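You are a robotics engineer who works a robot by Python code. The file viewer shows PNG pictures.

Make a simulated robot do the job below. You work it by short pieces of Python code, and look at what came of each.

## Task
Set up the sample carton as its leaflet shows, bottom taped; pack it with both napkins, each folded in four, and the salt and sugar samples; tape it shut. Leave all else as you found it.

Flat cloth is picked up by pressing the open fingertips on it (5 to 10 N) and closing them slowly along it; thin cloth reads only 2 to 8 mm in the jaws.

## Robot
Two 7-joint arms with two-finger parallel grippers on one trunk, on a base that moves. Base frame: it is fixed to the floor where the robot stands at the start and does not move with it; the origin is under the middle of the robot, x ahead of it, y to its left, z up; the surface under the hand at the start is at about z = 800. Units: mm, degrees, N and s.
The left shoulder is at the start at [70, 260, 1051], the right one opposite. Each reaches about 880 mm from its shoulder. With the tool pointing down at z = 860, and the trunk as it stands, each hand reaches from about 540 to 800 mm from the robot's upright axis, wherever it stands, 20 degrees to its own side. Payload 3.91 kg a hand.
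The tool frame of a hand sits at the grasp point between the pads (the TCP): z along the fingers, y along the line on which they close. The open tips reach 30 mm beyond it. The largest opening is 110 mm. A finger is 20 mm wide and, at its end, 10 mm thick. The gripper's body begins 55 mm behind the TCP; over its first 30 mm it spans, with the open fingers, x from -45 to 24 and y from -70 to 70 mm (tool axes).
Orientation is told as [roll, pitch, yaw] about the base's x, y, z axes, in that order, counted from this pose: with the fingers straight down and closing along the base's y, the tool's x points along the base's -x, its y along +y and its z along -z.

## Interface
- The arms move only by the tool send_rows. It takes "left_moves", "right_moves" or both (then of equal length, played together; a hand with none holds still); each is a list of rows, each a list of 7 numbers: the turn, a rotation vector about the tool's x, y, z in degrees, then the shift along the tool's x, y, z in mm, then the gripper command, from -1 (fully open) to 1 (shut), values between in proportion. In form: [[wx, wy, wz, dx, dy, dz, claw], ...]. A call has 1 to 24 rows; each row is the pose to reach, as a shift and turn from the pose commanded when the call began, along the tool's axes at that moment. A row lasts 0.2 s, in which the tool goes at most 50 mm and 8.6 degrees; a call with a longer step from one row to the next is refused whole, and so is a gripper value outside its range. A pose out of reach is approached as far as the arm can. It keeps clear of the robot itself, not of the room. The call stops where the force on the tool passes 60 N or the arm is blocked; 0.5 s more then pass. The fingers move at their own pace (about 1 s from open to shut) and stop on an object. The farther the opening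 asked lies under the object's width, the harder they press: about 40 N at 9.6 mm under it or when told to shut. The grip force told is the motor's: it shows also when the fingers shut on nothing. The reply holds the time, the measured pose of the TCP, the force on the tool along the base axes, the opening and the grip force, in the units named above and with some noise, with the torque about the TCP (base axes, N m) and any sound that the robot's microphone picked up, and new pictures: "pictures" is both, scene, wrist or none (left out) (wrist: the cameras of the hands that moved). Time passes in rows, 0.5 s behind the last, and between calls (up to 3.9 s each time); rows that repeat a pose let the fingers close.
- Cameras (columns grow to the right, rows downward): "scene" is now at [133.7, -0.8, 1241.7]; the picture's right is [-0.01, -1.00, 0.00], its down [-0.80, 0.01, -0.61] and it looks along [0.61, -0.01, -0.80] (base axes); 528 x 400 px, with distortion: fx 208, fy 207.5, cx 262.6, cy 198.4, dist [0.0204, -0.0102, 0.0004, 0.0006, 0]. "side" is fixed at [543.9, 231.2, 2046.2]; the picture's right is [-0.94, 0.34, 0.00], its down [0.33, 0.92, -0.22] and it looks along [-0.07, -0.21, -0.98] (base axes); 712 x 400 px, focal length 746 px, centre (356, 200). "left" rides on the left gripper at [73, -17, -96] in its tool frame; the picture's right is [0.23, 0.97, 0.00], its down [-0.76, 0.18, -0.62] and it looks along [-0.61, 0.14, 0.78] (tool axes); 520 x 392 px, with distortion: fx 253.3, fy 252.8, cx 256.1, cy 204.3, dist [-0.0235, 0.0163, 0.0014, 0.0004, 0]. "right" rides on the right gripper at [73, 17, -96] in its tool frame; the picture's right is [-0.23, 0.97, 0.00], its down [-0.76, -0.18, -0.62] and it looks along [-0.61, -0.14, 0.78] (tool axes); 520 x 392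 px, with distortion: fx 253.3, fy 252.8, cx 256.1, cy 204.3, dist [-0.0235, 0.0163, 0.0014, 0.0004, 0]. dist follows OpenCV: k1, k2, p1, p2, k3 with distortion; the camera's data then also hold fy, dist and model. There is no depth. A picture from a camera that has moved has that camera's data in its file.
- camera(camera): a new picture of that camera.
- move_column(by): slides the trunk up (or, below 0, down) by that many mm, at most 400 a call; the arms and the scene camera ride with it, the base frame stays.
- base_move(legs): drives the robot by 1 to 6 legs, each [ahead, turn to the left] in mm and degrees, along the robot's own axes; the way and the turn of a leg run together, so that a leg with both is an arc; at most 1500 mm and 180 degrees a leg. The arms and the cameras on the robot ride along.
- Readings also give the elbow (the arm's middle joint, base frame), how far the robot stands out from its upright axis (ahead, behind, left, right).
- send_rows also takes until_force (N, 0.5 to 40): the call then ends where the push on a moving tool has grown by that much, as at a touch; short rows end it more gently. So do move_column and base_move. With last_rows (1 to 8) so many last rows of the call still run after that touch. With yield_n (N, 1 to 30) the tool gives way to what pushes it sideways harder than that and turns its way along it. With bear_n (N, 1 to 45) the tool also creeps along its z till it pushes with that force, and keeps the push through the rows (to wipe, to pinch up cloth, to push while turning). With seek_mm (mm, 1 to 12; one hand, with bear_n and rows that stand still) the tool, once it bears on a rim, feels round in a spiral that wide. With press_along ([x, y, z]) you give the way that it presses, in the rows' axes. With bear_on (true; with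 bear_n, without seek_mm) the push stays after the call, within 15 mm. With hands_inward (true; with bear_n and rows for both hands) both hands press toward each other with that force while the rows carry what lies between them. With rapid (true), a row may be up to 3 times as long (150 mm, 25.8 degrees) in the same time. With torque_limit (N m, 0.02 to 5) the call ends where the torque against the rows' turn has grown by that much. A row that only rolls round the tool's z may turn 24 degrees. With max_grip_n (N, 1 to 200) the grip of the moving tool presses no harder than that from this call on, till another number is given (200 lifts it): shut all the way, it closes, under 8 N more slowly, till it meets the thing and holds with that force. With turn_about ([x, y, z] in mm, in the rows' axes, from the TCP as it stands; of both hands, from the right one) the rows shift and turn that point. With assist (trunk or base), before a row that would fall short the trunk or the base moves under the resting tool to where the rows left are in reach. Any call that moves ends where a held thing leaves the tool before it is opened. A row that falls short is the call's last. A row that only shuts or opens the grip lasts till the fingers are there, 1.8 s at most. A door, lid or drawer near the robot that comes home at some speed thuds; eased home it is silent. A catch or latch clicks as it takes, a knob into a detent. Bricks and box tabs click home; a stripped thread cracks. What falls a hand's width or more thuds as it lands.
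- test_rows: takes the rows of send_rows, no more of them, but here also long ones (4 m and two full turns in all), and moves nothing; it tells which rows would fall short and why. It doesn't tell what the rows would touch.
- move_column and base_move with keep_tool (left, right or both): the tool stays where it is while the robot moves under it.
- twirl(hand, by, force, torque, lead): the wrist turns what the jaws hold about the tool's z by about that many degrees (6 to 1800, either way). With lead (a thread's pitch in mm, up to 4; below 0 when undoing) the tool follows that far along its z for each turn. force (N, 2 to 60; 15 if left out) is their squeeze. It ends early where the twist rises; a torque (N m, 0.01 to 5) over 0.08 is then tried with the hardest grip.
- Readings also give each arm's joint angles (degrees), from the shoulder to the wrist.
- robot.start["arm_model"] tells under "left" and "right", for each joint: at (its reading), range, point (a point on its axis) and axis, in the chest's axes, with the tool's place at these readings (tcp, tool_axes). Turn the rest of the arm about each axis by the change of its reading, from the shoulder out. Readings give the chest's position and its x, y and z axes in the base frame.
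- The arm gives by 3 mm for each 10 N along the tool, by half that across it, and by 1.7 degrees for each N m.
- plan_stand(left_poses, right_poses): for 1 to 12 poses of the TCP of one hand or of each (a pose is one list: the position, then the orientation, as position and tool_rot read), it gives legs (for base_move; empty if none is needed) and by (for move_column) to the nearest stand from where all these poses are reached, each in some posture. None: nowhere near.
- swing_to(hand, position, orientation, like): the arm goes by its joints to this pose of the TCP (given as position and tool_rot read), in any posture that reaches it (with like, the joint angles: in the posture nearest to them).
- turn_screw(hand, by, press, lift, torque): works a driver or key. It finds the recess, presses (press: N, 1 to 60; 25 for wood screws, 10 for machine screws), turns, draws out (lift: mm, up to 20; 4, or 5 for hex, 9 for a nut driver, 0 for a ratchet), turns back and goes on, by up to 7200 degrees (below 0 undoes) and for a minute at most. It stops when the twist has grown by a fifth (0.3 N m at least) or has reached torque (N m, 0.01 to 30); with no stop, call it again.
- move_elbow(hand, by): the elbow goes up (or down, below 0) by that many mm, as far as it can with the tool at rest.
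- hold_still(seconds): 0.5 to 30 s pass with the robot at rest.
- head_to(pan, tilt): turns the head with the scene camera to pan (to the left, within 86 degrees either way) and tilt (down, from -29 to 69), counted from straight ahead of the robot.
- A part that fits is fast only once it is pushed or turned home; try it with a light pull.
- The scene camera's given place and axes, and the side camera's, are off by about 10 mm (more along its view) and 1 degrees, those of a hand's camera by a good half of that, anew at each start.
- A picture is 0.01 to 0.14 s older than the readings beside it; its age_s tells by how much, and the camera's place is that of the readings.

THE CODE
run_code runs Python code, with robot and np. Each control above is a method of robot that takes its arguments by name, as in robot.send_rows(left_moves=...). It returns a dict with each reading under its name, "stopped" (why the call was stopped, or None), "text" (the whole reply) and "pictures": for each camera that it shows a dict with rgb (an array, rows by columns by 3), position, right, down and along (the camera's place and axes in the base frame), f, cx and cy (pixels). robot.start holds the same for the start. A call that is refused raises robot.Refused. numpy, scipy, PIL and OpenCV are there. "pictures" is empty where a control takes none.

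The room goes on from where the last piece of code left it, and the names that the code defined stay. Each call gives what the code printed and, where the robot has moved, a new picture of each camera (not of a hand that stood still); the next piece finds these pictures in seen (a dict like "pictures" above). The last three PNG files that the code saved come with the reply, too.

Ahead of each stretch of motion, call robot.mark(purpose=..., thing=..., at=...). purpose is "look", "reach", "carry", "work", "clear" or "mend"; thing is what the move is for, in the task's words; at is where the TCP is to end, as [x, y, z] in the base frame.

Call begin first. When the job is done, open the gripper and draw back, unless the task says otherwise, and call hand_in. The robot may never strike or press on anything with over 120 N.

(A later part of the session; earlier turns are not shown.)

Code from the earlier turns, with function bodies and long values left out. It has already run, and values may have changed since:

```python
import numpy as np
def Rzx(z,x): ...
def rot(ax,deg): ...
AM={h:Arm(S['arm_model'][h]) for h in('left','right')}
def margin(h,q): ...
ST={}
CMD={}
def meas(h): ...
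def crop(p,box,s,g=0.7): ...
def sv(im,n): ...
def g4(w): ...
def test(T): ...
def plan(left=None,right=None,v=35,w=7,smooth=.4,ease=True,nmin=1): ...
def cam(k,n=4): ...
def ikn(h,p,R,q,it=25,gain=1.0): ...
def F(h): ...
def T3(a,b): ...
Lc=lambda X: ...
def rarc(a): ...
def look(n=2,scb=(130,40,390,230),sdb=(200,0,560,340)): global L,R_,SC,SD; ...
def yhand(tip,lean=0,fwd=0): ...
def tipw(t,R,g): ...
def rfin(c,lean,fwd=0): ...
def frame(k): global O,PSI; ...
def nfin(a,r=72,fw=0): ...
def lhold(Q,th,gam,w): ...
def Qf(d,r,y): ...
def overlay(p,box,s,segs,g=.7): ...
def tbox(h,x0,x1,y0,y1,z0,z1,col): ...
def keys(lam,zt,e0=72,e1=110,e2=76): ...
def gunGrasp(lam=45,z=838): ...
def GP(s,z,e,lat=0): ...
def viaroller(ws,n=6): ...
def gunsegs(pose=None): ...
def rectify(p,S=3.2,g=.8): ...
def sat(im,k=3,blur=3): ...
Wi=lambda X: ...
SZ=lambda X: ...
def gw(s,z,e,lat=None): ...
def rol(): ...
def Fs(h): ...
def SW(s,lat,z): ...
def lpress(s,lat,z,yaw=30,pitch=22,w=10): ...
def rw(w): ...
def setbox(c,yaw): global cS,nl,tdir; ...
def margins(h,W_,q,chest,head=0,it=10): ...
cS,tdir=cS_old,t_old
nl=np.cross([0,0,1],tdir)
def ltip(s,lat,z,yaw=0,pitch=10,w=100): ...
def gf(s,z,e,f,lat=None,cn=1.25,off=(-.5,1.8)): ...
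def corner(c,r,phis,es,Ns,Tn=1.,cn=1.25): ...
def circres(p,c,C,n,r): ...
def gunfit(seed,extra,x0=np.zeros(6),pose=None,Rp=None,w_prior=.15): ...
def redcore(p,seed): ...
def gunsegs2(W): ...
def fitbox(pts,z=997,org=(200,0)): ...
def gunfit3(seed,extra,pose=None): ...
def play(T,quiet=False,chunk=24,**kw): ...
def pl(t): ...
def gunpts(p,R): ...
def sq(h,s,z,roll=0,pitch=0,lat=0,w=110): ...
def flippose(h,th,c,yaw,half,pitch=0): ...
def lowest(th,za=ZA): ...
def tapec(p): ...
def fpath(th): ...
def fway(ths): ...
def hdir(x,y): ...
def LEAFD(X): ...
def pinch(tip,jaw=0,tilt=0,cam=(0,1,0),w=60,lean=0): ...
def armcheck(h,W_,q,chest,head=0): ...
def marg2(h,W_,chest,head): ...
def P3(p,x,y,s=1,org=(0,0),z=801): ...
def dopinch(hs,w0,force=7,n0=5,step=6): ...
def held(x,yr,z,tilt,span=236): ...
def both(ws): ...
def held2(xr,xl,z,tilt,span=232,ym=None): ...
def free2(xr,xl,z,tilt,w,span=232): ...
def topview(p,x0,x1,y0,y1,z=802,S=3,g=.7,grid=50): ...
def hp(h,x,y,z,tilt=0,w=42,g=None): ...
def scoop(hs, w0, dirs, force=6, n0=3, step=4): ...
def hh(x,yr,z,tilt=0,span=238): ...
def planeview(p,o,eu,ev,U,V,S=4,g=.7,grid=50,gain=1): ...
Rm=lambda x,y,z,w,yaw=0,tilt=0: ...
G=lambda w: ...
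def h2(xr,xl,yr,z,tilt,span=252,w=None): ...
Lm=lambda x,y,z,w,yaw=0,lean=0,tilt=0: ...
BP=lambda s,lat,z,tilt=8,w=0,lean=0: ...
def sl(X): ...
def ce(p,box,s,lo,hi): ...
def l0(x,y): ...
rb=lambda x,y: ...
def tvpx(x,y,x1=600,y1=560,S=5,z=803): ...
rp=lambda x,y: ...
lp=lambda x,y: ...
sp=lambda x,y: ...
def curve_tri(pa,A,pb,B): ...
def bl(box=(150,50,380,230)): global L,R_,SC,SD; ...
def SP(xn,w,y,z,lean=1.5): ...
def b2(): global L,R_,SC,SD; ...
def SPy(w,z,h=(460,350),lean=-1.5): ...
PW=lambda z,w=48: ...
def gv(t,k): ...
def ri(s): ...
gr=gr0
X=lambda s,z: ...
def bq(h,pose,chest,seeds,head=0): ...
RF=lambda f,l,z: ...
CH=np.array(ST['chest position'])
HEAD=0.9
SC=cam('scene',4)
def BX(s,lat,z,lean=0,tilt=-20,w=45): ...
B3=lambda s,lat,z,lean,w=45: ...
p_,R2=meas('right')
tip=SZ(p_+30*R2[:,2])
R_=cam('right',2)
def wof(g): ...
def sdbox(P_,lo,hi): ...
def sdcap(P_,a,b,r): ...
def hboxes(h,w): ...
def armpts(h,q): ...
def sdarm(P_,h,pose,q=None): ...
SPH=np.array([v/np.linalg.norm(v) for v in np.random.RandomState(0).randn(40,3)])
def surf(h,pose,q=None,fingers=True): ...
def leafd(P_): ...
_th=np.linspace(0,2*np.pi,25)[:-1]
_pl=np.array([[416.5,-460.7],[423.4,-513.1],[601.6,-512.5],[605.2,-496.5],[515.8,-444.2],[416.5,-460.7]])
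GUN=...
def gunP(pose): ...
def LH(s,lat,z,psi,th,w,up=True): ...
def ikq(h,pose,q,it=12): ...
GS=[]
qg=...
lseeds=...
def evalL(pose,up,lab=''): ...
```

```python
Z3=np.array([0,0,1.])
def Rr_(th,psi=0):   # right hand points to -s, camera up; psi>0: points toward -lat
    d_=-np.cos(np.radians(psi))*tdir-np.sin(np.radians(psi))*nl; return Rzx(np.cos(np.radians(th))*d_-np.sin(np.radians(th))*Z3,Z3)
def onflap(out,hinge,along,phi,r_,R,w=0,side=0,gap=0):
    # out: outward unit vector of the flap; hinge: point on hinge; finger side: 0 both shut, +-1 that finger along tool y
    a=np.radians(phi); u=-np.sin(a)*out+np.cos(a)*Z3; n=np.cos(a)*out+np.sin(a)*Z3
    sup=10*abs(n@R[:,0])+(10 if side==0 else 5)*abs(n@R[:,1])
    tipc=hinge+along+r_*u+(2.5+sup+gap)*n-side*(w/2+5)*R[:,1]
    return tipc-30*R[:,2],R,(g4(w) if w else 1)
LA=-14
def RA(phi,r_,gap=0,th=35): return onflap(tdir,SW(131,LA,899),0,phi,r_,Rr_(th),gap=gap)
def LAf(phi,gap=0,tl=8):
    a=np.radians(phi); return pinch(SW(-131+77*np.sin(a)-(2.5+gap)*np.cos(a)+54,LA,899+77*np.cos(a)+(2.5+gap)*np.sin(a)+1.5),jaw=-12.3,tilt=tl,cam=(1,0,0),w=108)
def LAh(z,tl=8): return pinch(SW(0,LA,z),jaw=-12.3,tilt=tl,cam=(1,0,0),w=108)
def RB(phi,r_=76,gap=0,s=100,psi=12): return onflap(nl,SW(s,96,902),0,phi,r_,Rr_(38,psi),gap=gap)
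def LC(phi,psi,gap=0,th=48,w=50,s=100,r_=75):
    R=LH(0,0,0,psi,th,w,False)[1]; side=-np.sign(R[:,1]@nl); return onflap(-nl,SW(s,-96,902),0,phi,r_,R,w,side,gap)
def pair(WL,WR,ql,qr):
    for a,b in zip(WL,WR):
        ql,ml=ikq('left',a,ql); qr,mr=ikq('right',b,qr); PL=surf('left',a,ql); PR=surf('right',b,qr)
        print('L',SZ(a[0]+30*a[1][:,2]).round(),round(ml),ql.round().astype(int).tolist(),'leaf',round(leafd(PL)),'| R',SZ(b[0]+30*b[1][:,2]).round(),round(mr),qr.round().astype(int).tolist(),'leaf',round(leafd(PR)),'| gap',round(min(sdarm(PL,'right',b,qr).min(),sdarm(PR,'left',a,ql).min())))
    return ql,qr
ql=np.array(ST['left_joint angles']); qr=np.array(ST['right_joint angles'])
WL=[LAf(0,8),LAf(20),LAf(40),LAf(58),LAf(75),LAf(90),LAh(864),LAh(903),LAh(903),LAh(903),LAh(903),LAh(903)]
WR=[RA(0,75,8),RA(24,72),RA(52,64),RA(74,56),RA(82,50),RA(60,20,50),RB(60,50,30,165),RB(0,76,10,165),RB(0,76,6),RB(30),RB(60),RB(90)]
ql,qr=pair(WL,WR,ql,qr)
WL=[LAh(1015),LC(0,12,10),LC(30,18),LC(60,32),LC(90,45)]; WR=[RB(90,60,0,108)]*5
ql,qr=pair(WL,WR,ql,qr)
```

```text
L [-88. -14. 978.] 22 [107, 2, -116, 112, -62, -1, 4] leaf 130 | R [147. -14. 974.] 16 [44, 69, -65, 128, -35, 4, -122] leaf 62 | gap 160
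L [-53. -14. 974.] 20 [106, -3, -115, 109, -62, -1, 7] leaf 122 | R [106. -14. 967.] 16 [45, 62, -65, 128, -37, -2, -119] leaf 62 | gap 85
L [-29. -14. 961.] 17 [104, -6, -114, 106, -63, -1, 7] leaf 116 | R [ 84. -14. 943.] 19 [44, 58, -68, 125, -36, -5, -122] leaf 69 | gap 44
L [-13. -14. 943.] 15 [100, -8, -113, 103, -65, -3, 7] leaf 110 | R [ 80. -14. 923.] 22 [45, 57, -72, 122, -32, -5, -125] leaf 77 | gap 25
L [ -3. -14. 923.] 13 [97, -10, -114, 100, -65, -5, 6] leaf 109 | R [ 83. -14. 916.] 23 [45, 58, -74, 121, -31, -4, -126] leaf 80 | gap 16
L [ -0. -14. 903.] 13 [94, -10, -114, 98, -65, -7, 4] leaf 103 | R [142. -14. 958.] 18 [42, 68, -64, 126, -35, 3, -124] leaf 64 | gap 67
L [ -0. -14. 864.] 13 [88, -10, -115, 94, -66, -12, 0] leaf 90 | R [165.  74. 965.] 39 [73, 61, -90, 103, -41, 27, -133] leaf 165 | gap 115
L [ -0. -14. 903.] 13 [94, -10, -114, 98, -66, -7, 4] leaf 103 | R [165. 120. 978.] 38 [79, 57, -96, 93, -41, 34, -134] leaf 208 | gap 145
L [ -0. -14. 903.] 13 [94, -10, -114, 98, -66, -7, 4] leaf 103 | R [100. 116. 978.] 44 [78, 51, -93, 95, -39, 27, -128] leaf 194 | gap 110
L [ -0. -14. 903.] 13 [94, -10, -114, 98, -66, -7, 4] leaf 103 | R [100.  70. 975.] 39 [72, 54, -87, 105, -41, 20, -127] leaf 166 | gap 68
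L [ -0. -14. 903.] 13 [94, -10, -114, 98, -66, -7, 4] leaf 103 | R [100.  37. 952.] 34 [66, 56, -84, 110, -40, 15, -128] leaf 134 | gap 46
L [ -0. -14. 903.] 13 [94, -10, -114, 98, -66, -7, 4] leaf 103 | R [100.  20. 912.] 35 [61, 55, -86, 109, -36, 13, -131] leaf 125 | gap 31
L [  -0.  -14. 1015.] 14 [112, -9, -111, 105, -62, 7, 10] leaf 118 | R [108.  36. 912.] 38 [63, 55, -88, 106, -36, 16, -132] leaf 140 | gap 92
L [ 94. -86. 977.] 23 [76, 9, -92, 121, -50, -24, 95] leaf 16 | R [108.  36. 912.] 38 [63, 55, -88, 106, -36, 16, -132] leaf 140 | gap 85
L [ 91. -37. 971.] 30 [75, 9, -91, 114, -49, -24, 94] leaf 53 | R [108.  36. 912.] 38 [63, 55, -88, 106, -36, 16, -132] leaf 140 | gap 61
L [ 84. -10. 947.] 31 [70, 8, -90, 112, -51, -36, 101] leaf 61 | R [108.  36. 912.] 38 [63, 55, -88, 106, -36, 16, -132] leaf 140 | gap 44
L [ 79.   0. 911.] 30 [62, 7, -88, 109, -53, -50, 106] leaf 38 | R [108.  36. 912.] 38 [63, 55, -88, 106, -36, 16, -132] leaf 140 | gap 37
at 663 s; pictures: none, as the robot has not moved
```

```python
def LHv(s,lat,z,yaw,w,tl=4): return pinch(SW(s,lat,z),jaw=yaw,tilt=tl,cam=(1,0,0),w=w)
RHs=lambda s,lat,z,th,w=0:(SW(s,lat,z)-30*Rr_(th)[:,2],Rr_(th),g4(w) if w else 1)
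WR=[B3(80,-29,870,9,w=58),B3(74,-23,960,6,w=58),BX(84,-16,1022,2,-16,w=40),RHs(135,-14,1028,70,10),RHs(158,-14,1005,42),RA(0,75,8)]
cl=CMD['left']
WL=[(cl[0],cl[1],1),(cl[0],cl[1],1),LHv(-240,-20,1105,55,20),LHv(-225,-18,1090,25,60),LHv(-212,-16,1075,0,95),LHv(-205,-14,1065,-12.3,108)]
ql=np.array(ST['left_joint angles']); qr=np.array(ST['right_joint angles'])
ql,qr=pair(WL,WR,ql,qr)
T=plan(left=WL,right=WR,v=30,w=8)
r=test(T)
if 'every row' in r['text']:
    robot.mark(purpose="reach",thing="carton's short top flaps",at=WR[-1][0].tolist())
    r=play(T)
    SD=cam('side',6);R_=cam('right',3);L=cam('left',3)
    sv(crop(SD,(250,40,470,290),5),'sd.png')
```

```text
L [-245.  -28. 1112.] 20 [126, 24, -120, 114, -64, 24, 67] leaf 195 | R [ 80. -29. 870.] 12 [93, -11, -133, 90, -72, 22, -75] leaf 117 | gap 155
L [-245.  -28. 1112.] 20 [126, 24, -120, 114, -64, 24, 67] leaf 195 | R [ 74. -23. 960.] 12 [107, -11, -130, 99, -70, 29, -69] leaf 97 | gap 112
L [-240.  -20. 1105.] 19 [126, 21, -121, 114, -65, 22, 53] leaf 193 | R [  84.  -16. 1022.] 19 [117, 3, -123, 116, -65, 22, -62] leaf 103 | gap 148
L [-225.  -18. 1090.] 20 [123, 21, -119, 116, -64, 18, 26] leaf 194 | R [ 135.  -14. 1028.] 8 [105, 46, -107, 136, -59, -1, -77] leaf 77 | gap 236
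L [-212.  -16. 1075.] 21 [121, 20, -118, 116, -63, 15, 2] leaf 191 | R [ 158.  -14. 1005.] 11 [60, 71, -72, 133, -44, 2, -111] leaf 62 | gap 309
L [-205.  -14. 1065.] 21 [119, 20, -117, 116, -63, 14, -10] leaf 183 | R [147. -14. 974.] 16 [42, 69, -62, 128, -36, 4, -122] leaf 62 | gap 294
TEST 18 rows: every row is in reach
stopped: None | clock 667.3
L [482.8, 148.7, 1095.6] [0.1, 3.9, 167.7] F [0.8, 0.0, 0.4] M [0.0, 0.1, 0.01] w 108.2 0.1 q [120, 20, -118, 116, -62, 14, -10]
R [404.4, -220.7, 990.9] [0.4, 55.0, -101.8] F [0.8, -0.1, 0.6] M [-0.1, 0.1, 0.06] w 0.0 31.1 q [84, 69, -118, 128, -15, 5, -120]
at 667 s; pictures: scene, right, left, side, sd.png
```

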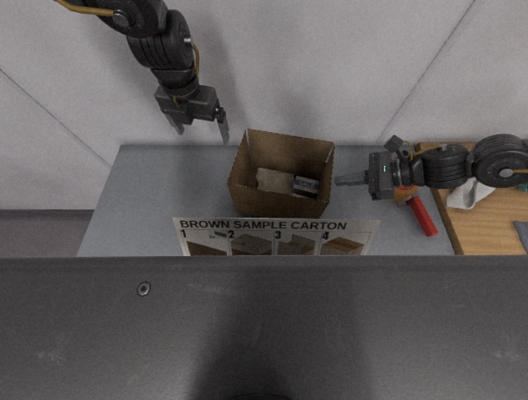

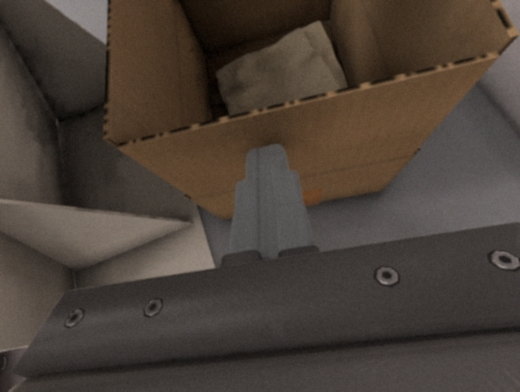

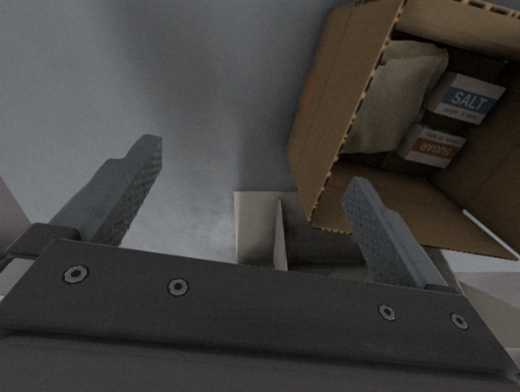

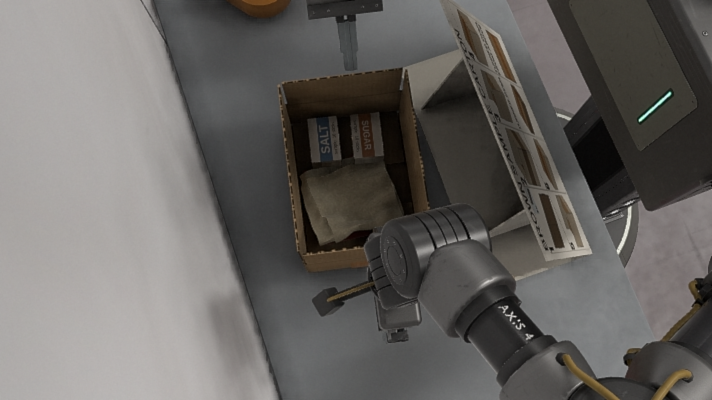

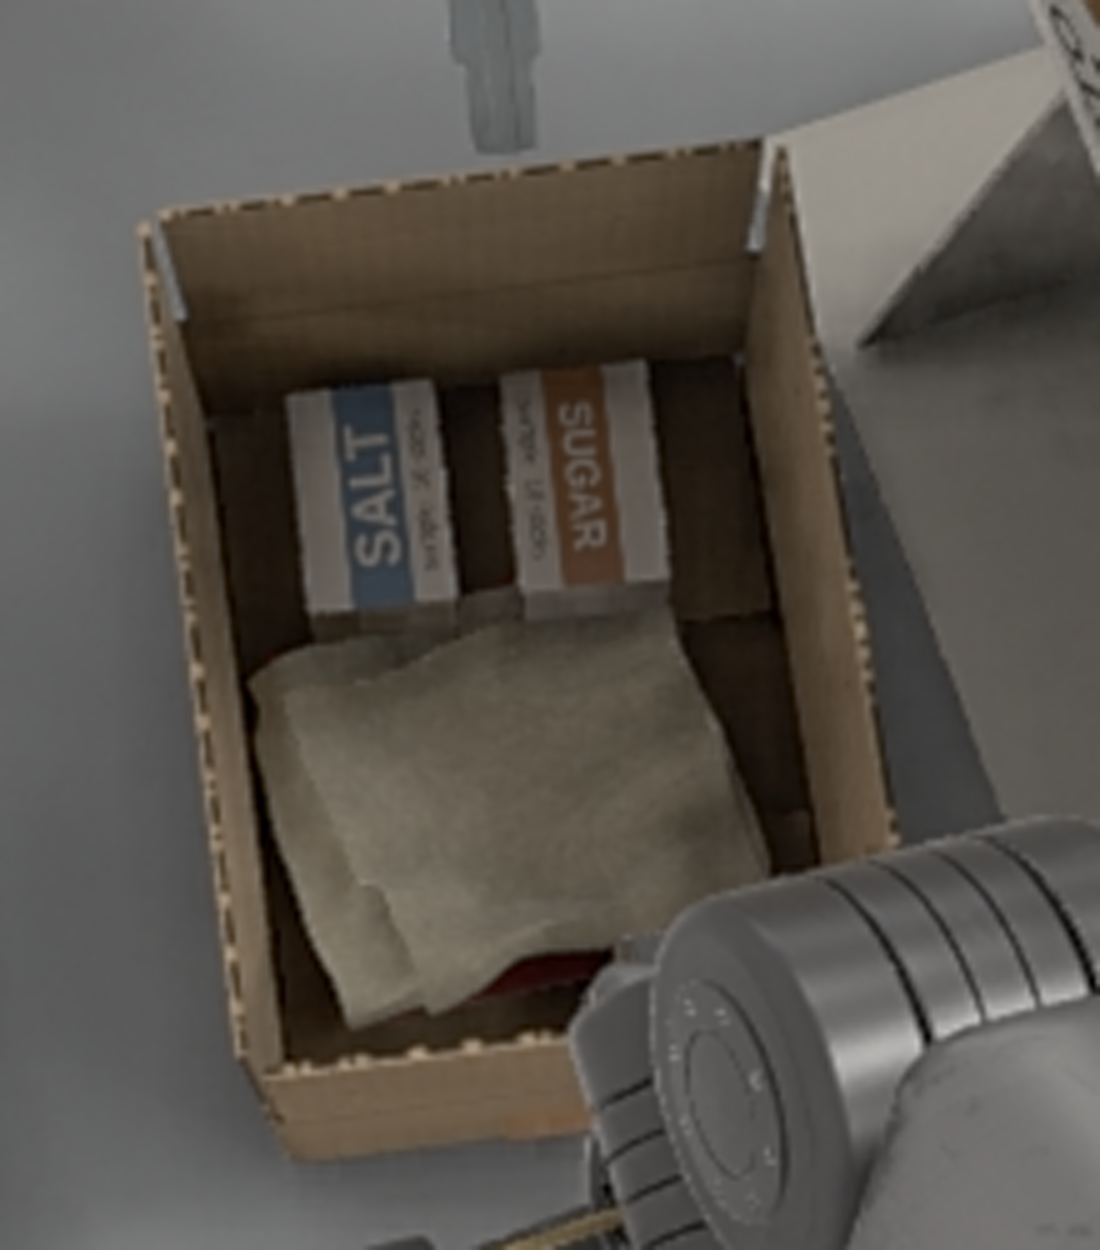

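```python
r=play(plan(left=[LHv(-110,-14,1030,-12.3,108,8),LAf(0,9)],v=28),quiet=True)
WL=[LAf(0),LAf(10),LAf(20),LAf(30),LAf(40),LAf(49),LAf(58)]
WR=[RA(0,75),RA(12,74),RA(24,72),RA(38,68),RA(52,64),RA(63,60),RA(74,56)]
robot.mark(purpose="work",thing="carton's short top flaps",at=LAh(903)[0].tolist())
r=play(plan(left=WL,right=WR,v=12,smooth=0))
def lk():
    global SD,R_,L,SC
    SD=cam('side',3);R_=cam('right',2);L=cam('left',2);SC=cam('scene',3)
    sv(crop(SD,(230,20,490,310),4),'sd.png'); sv(crop(SC,(190,70,400,240),6),'sc.png'); print('F L',Fs('left'),'R',Fs('right'))
lk()
```

```text
stopped: None | clock 671.5
L [439.5, -37.8, 974.3] [-0.5, 8.2, 167.6] F [2.3, 2.2, 3.3] M [0.17, 0.09, -0.06] w 108.3 0.8 q [104, -10, -117, 103, -60, -1, 8]
R [419.0, -152.1, 942.7] [0.4, 55.4, -101.6] F [-0.3, 1.7, 6.6] M [0.04, 0.07, 0.06] w 0.0 31.4 q [76, 56, -117, 123, -7, -4, -121]
F L [-2.6  1.8  3.3] R [-1.6 -0.7  6.6]
at 672 s; pictures: scene, right, left, side, sd.png, sc.png
```

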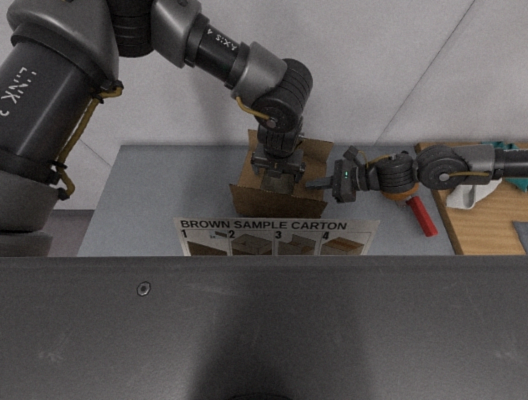

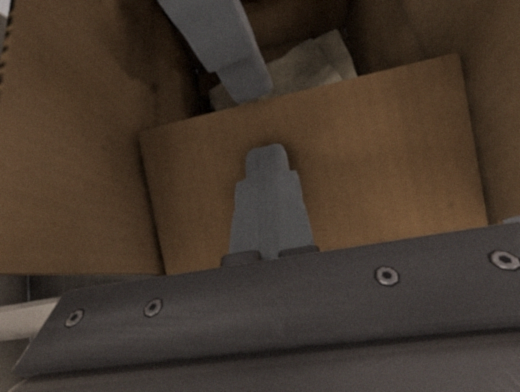

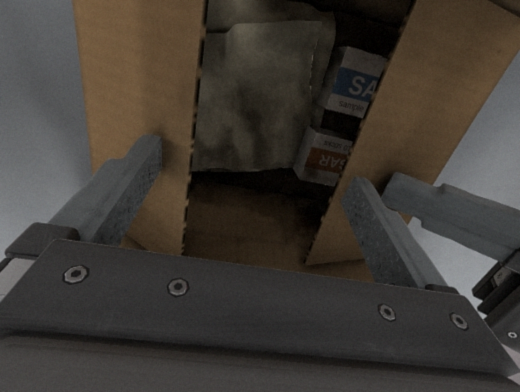

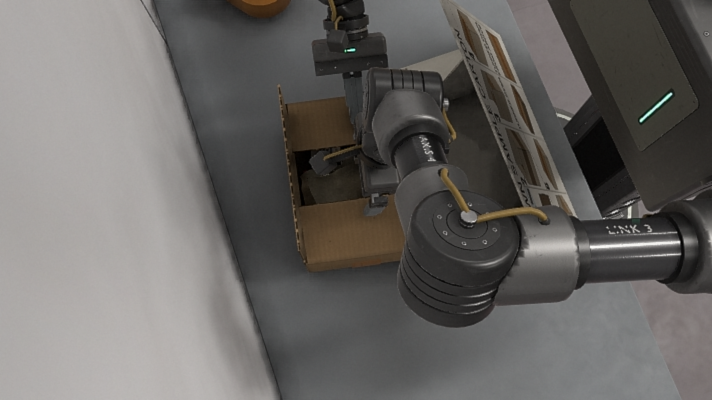

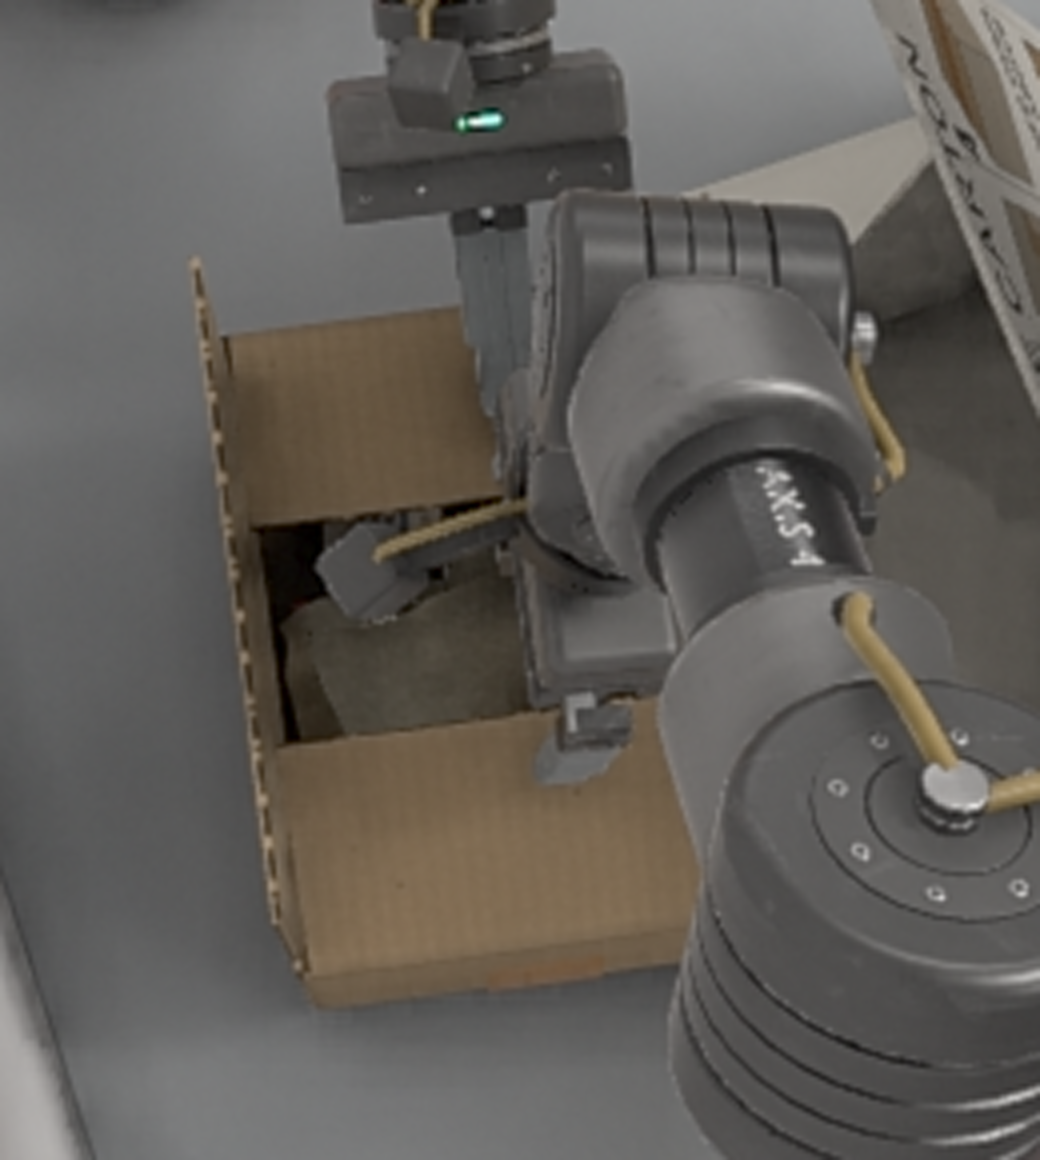

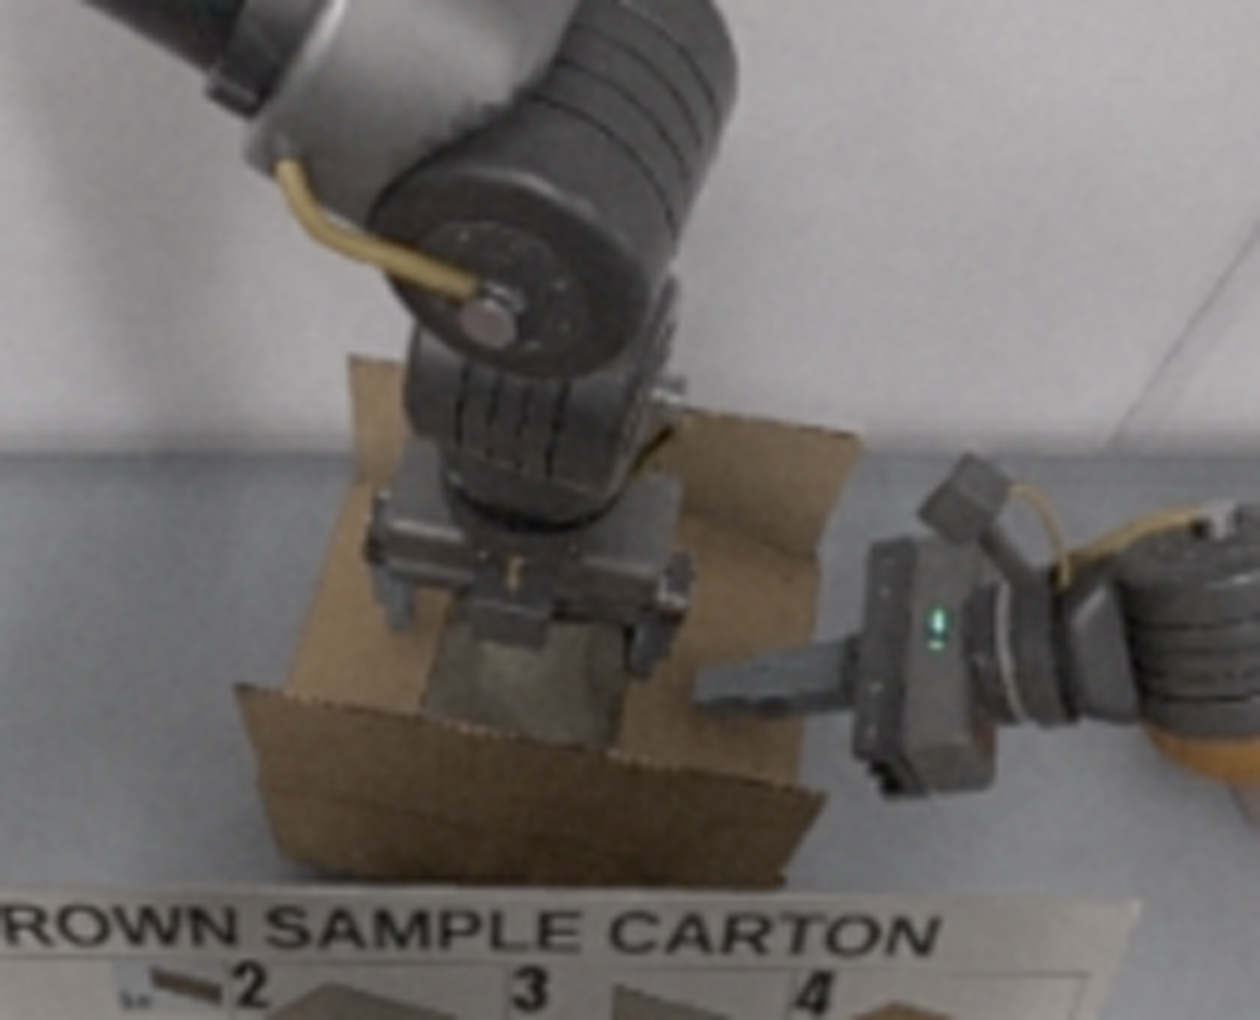

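```python
WL=[LAf(66),LAf(75),LAf(82),LAf(90),LAh(880),LAh(862),LAh(862),LAh(885),LAh(903)]
WR=[RA(78,54),RA(80,53),RHs(100,-14,932,35),RHs(140,-12,958,35),RHs(166,20,968,36),RB(40,76,10,168,6),RB(0,76,14,165),RB(0,76,12,130),RB(0,76,6)]
ql=np.array(ST['left_joint angles']); qr=np.array(ST['right_joint angles'])
ql,qr=pair(WL,WR,ql,qr)
T=plan(left=WL,right=WR,v=22,w=6,smooth=.3)
r=test(T)
if 'every row' in r['text']:
    r=play(T); lk()
```

```text
L [ -8. -14. 934.] 14 [99, -9, -114, 101, -64, -4, 7] leaf 109 | R [ 80. -14. 919.] 22 [45, 57, -73, 122, -32, -5, -125] leaf 78 | gap 19
L [ -3. -14. 923.] 13 [98, -10, -114, 100, -64, -5, 6] leaf 109 | R [ 80. -14. 918.] 22 [45, 57, -73, 122, -31, -5, -125] leaf 79 | gap 13
L [ -1. -14. 914.] 13 [96, -10, -114, 99, -65, -6, 5] leaf 108 | R [100. -14. 932.] 20 [44, 61, -70, 124, -33, -3, -125] leaf 69 | gap 26
L [ -0. -14. 903.] 13 [94, -10, -114, 98, -65, -7, 4] leaf 103 | R [140. -12. 958.] 18 [42, 67, -65, 126, -35, 3, -124] leaf 66 | gap 65
L [ -0. -14. 880.] 13 [90, -10, -115, 95, -66, -10, 2] leaf 95 | R [166.  20. 968.] 23 [51, 70, -70, 121, -36, 10, -124] leaf 98 | gap 93
L [ -0. -14. 862.] 13 [87, -10, -114, 93, -66, -12, 0] leaf 90 | R [168.  66. 976.] 34 [67, 65, -83, 110, -40, 20, -127] leaf 149 | gap 113
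L [ -0. -14. 862.] 13 [87, -10, -114, 93, -66, -12, 0] leaf 90 | R [165. 124. 978.] 38 [80, 57, -97, 92, -40, 34, -134] leaf 210 | gap 151
L [ -0. -14. 885.] 13 [91, -10, -114, 96, -66, -10, 2] leaf 96 | R [130. 122. 978.] 41 [79, 53, -95, 94, -40, 31, -131] leaf 201 | gap 127
L [ -0. -14. 903.] 13 [94, -10, -114, 98, -65, -7, 4] leaf 103 | R [100. 116. 978.] 43 [77, 51, -93, 95, -40, 27, -129] leaf 193 | gap 110
TEST 16 rows: every row is in reach
stopped: None | clock 675.3
L [436.7, -51.2, 933.4] [0.0, 8.1, 167.7] F [0.4, 0.4, 2.2] M [-0.01, 0.15, 0.01] w 108.2 0.4 q [95, -11, -115, 98, -65, -7, 5]
R [546.3, -200.1, 996.2] [-0.1, 52.0, -90.3] F [0.4, -0.1, 0.6] M [-0.09, 0.05, 0.02] w 0.0 30.7 q [90, 49, -116, 96, -22, 30, -121]
F L [-0.5  0.3  2.2] R [0.  0.4 0.6]
at 675 s; pictures: scene, right, left, side, sd.png, sc.png
```

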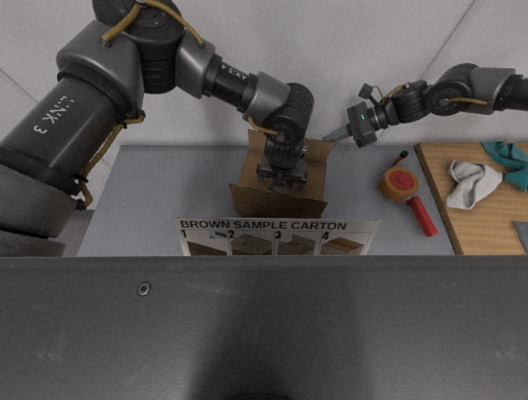

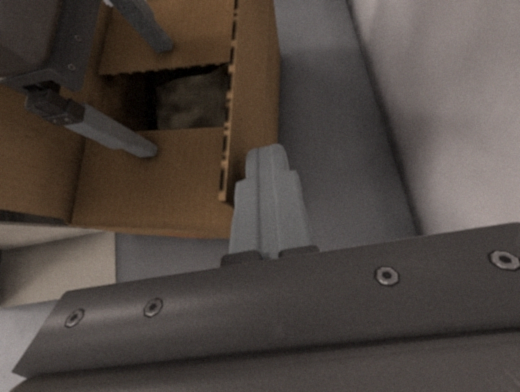

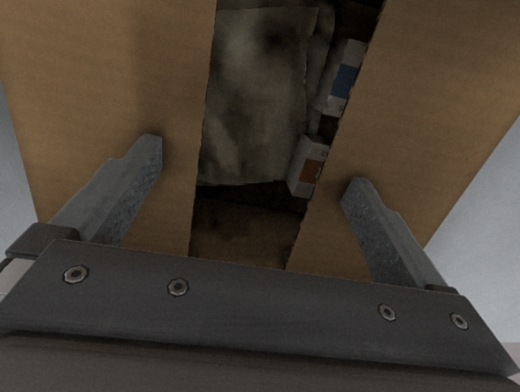

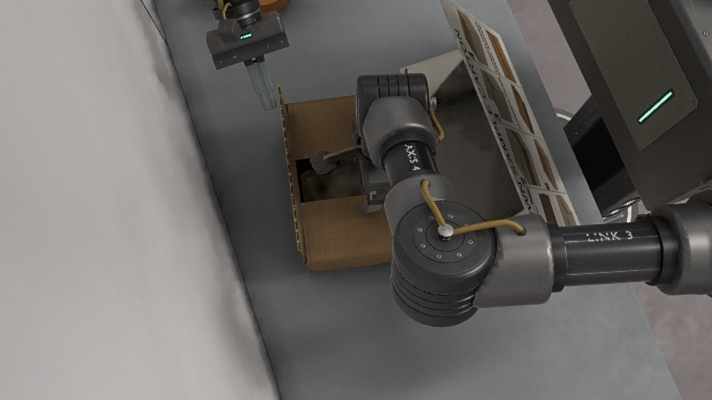

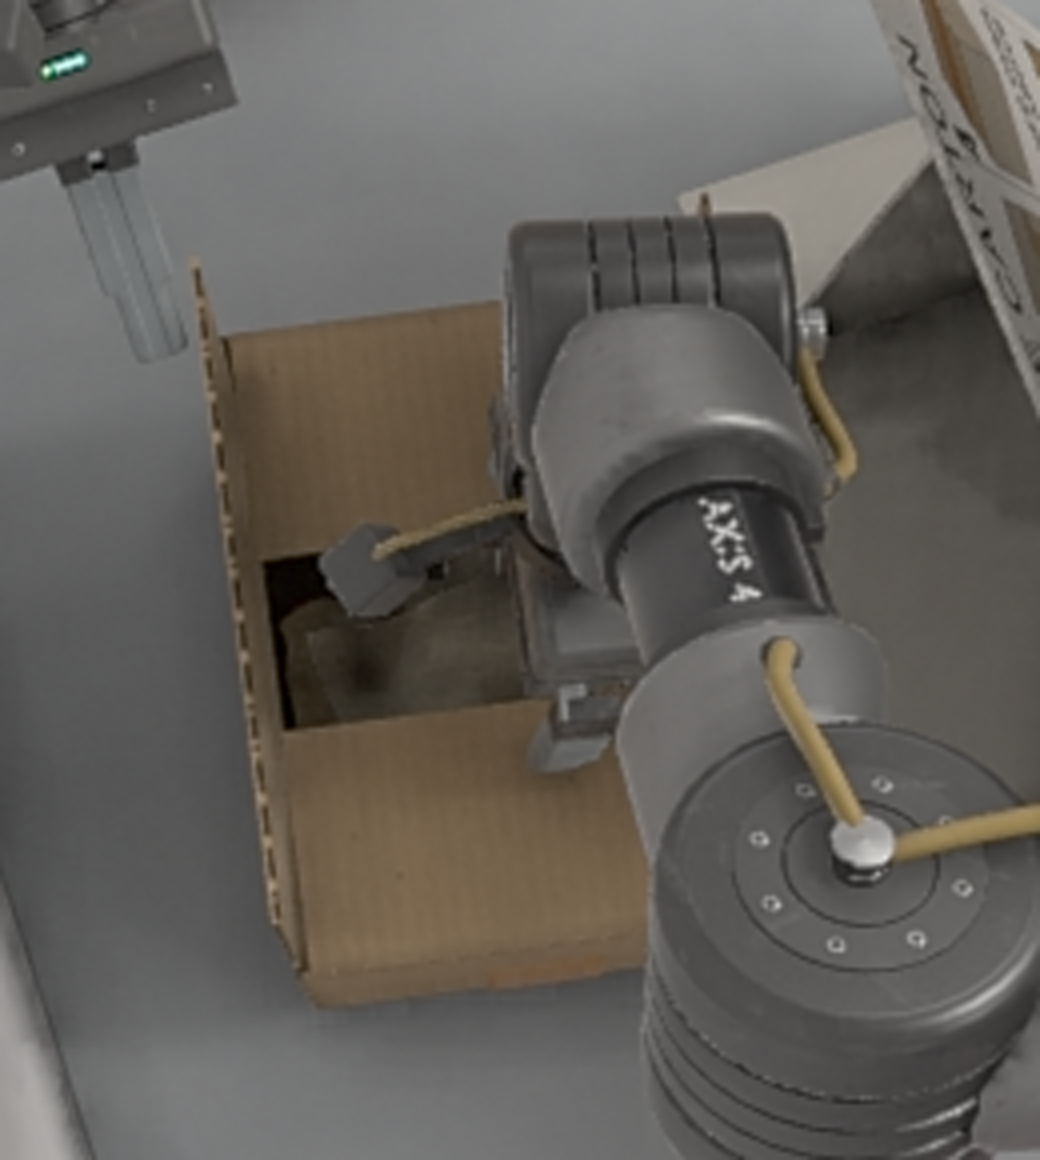

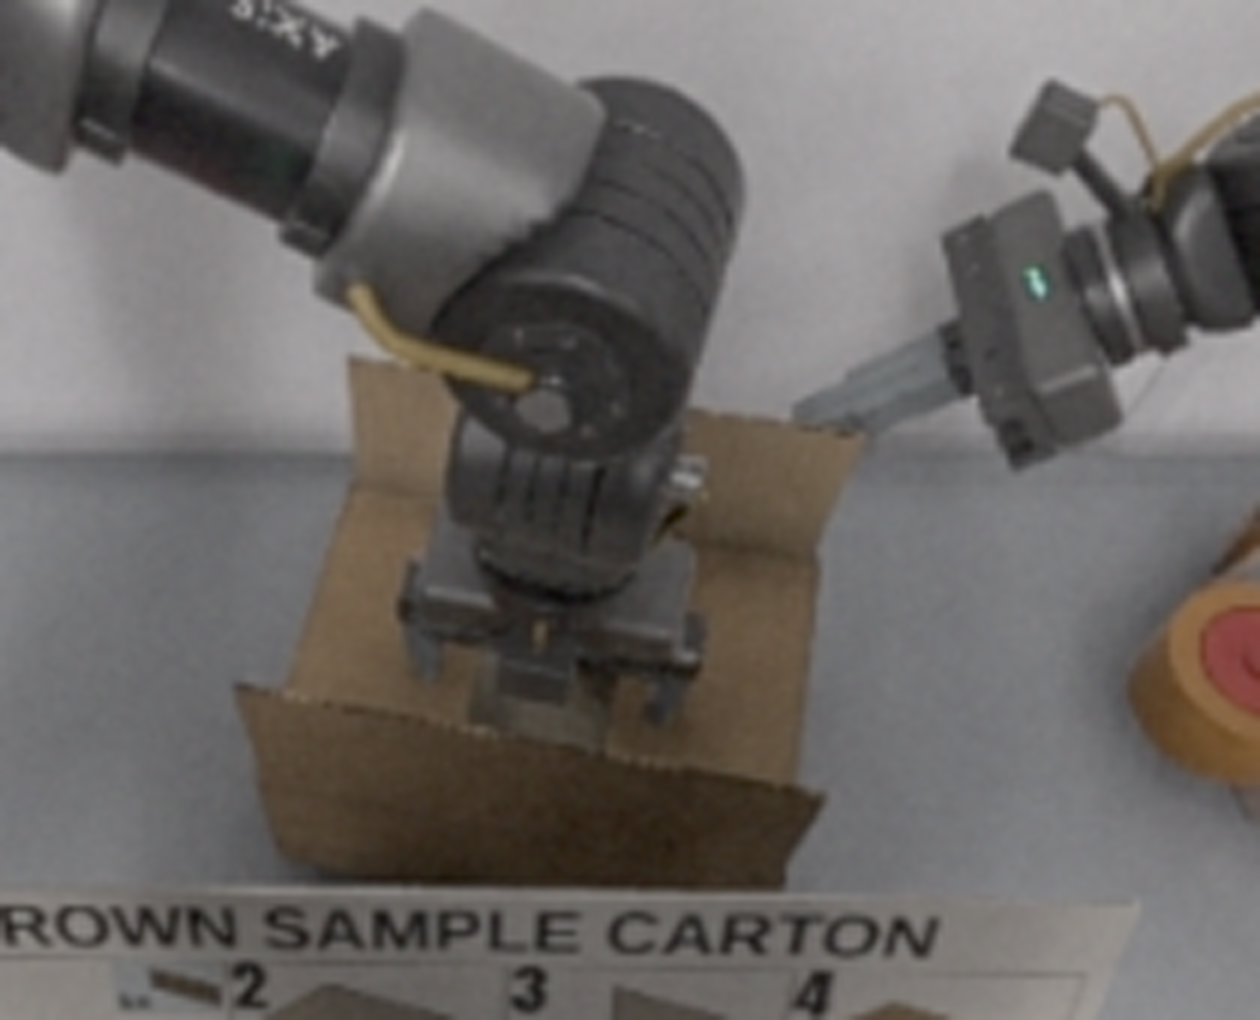

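```python
r=play(plan(left=[LAh(876,12)],right=[RB(0,86,3,92)],v=14),quiet=True)
robot.mark(purpose="work",thing="carton's far top flap",at=RB(90,64,0,104)[0].tolist())
WR=[RB(ph,rr,0,ss) for ph,rr,ss in [(0,86,92),(12,84,92),(24,80,92),(36,76,92),(48,72,94),(60,69,97),(72,66,100),(82,64,104)]]
r=play(plan(right=WR,v=11,smooth=0)); lk()
```

```text
stopped: None | clock 679.0
R [465.7, -187.5, 942.2] [0.0, 52.3, -90.2] F [1.2, -0.2, 5.5] M [-0.04, 0.07, 0.0] w 0.0 30.9 q [82, 53, -117, 109, -18, 17, -125]
F L [-2.   0.9  5.3] R [-0.1  1.2  5.5]
at 679 s; pictures: scene, right, left, side, sd.png, sc.png
```

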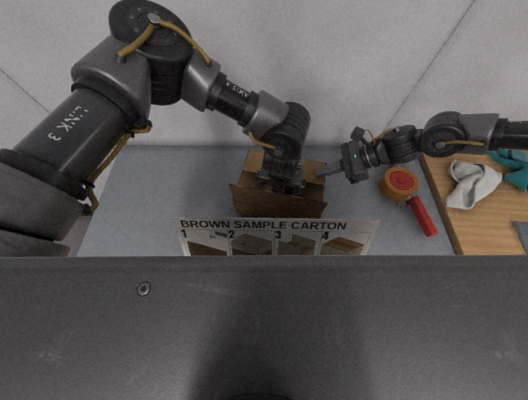

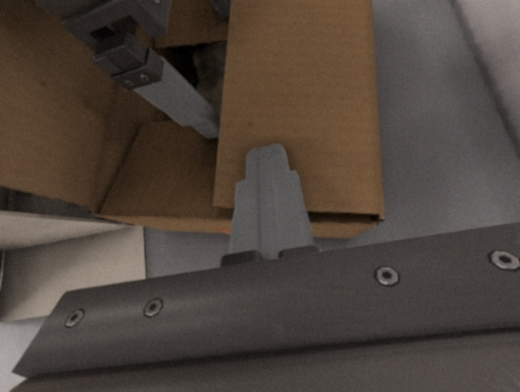

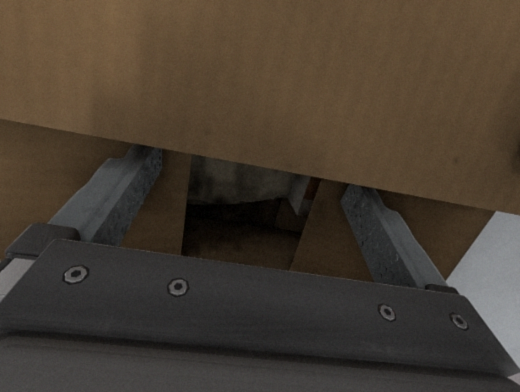

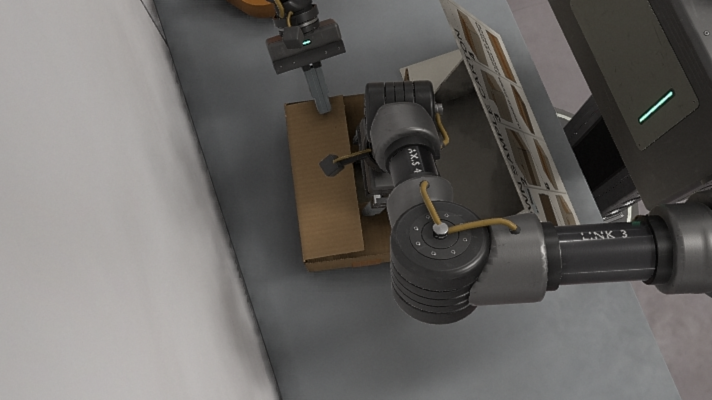

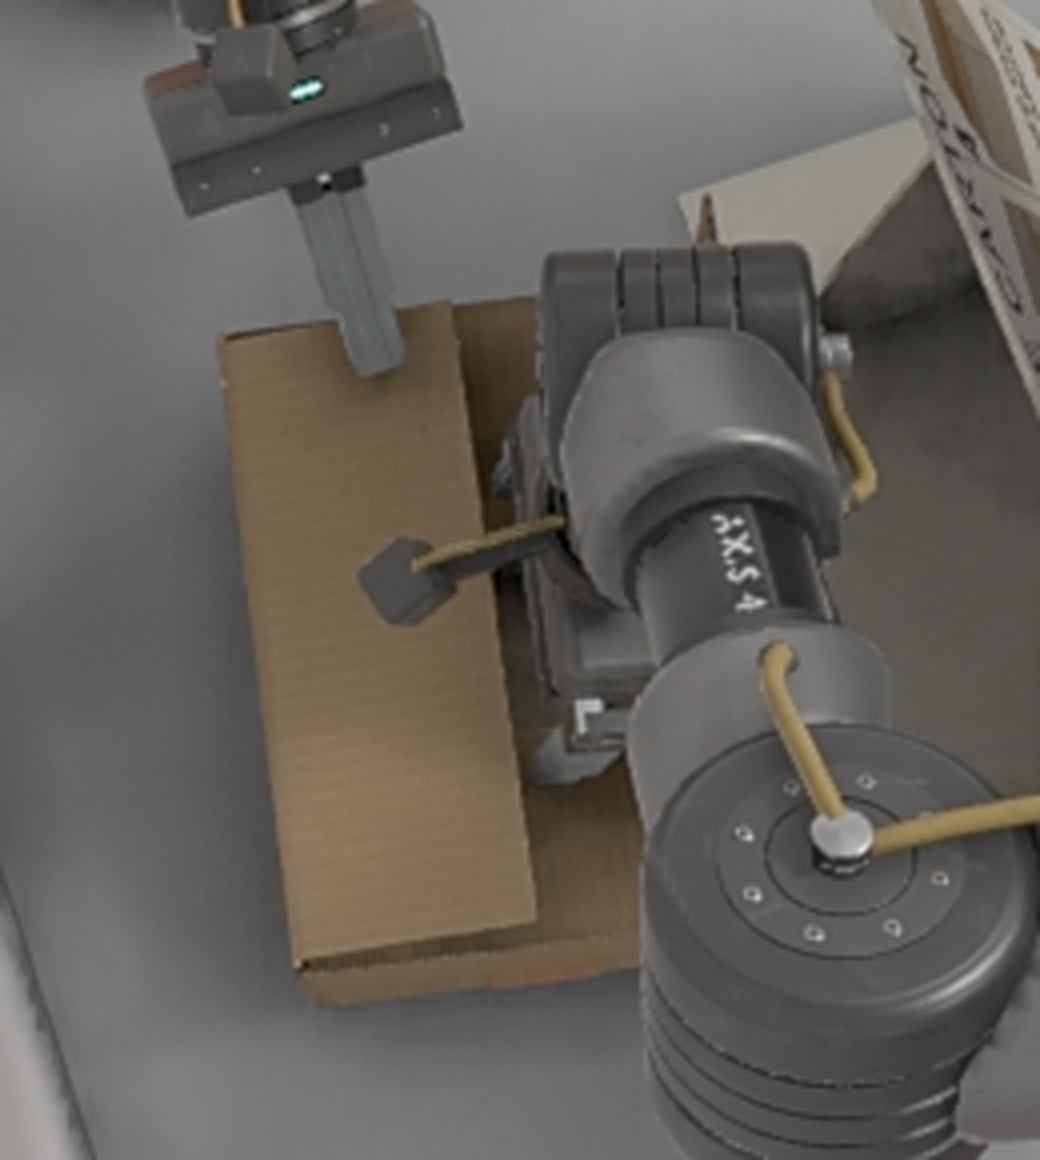

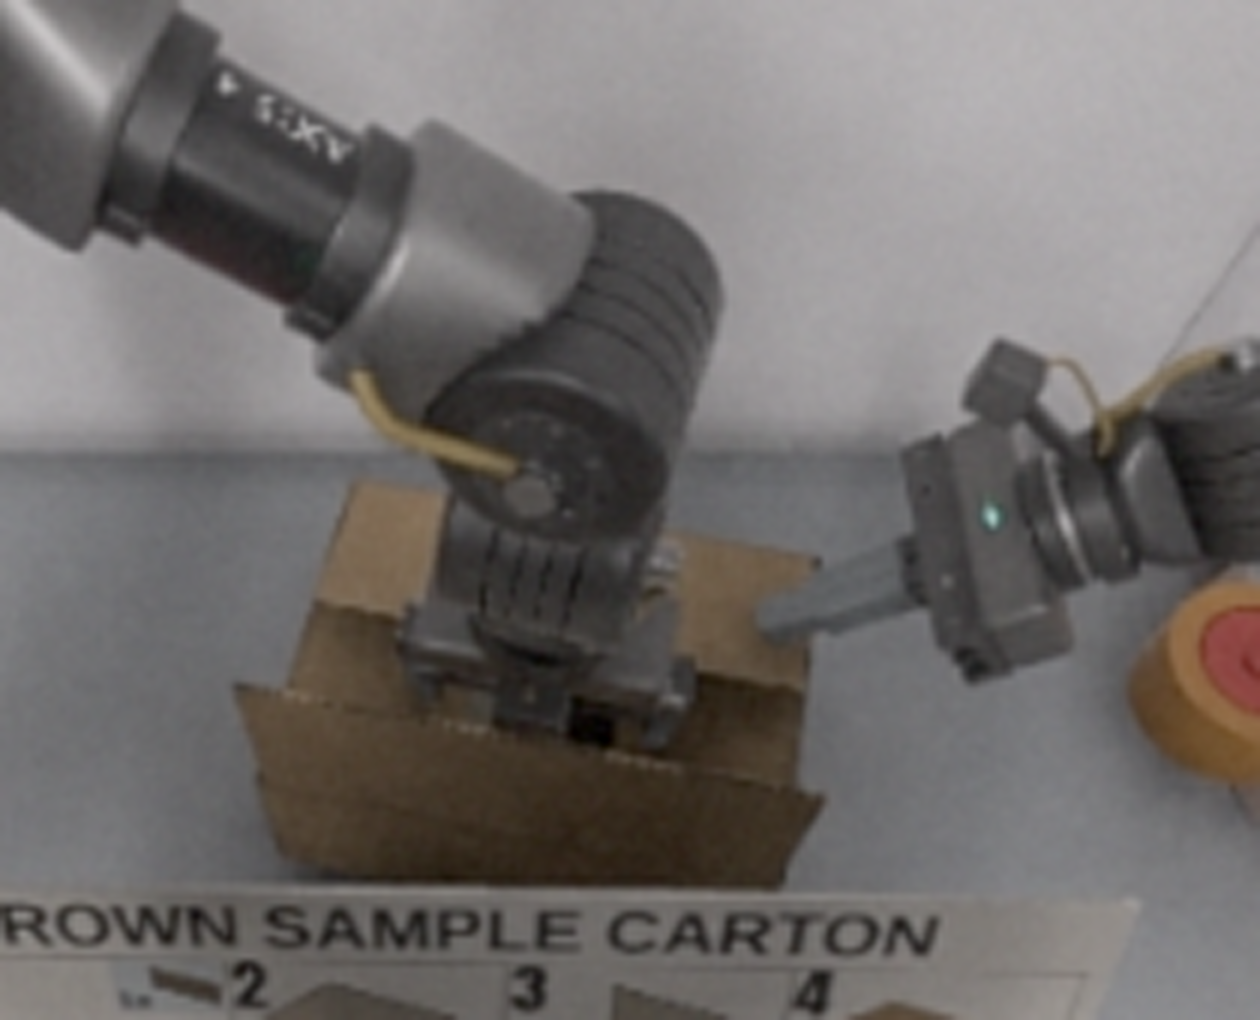

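```python
Wd=RB(90,64,-8,106)
r=play(plan(right=[Wd],v=4,ease=False,smooth=0),until_force=8)
p_,R2=meas('right'); print(SZ(p_+R2@[-10,0,30]),Fs('right'),Fs('left'),SZ(CMD['right'][0]+CMD['right'][1]@[-10,0,30]))
```

```text
stopped: stopped in row 5 (right hand): the force on the tool changed by as much as was asked; the commanded pose now lies on the row's line, as far along as the tool got | clock 680.7
R [463.9, -187.6, 931.8] [0.0, 52.3, -90.1] F [0.6, -0.1, 4.5] M [-0.04, 0.07, 0.04] w 0.0 31.1 q [81, 53, -117, 108, -17, 17, -126]
[110.9  33.3 905.5] [-0.   0.6  4.5] [-1.3  0.2  3. ] [110.9  33.3 905.5]
at 681 s; pictures: scene, right, side
```

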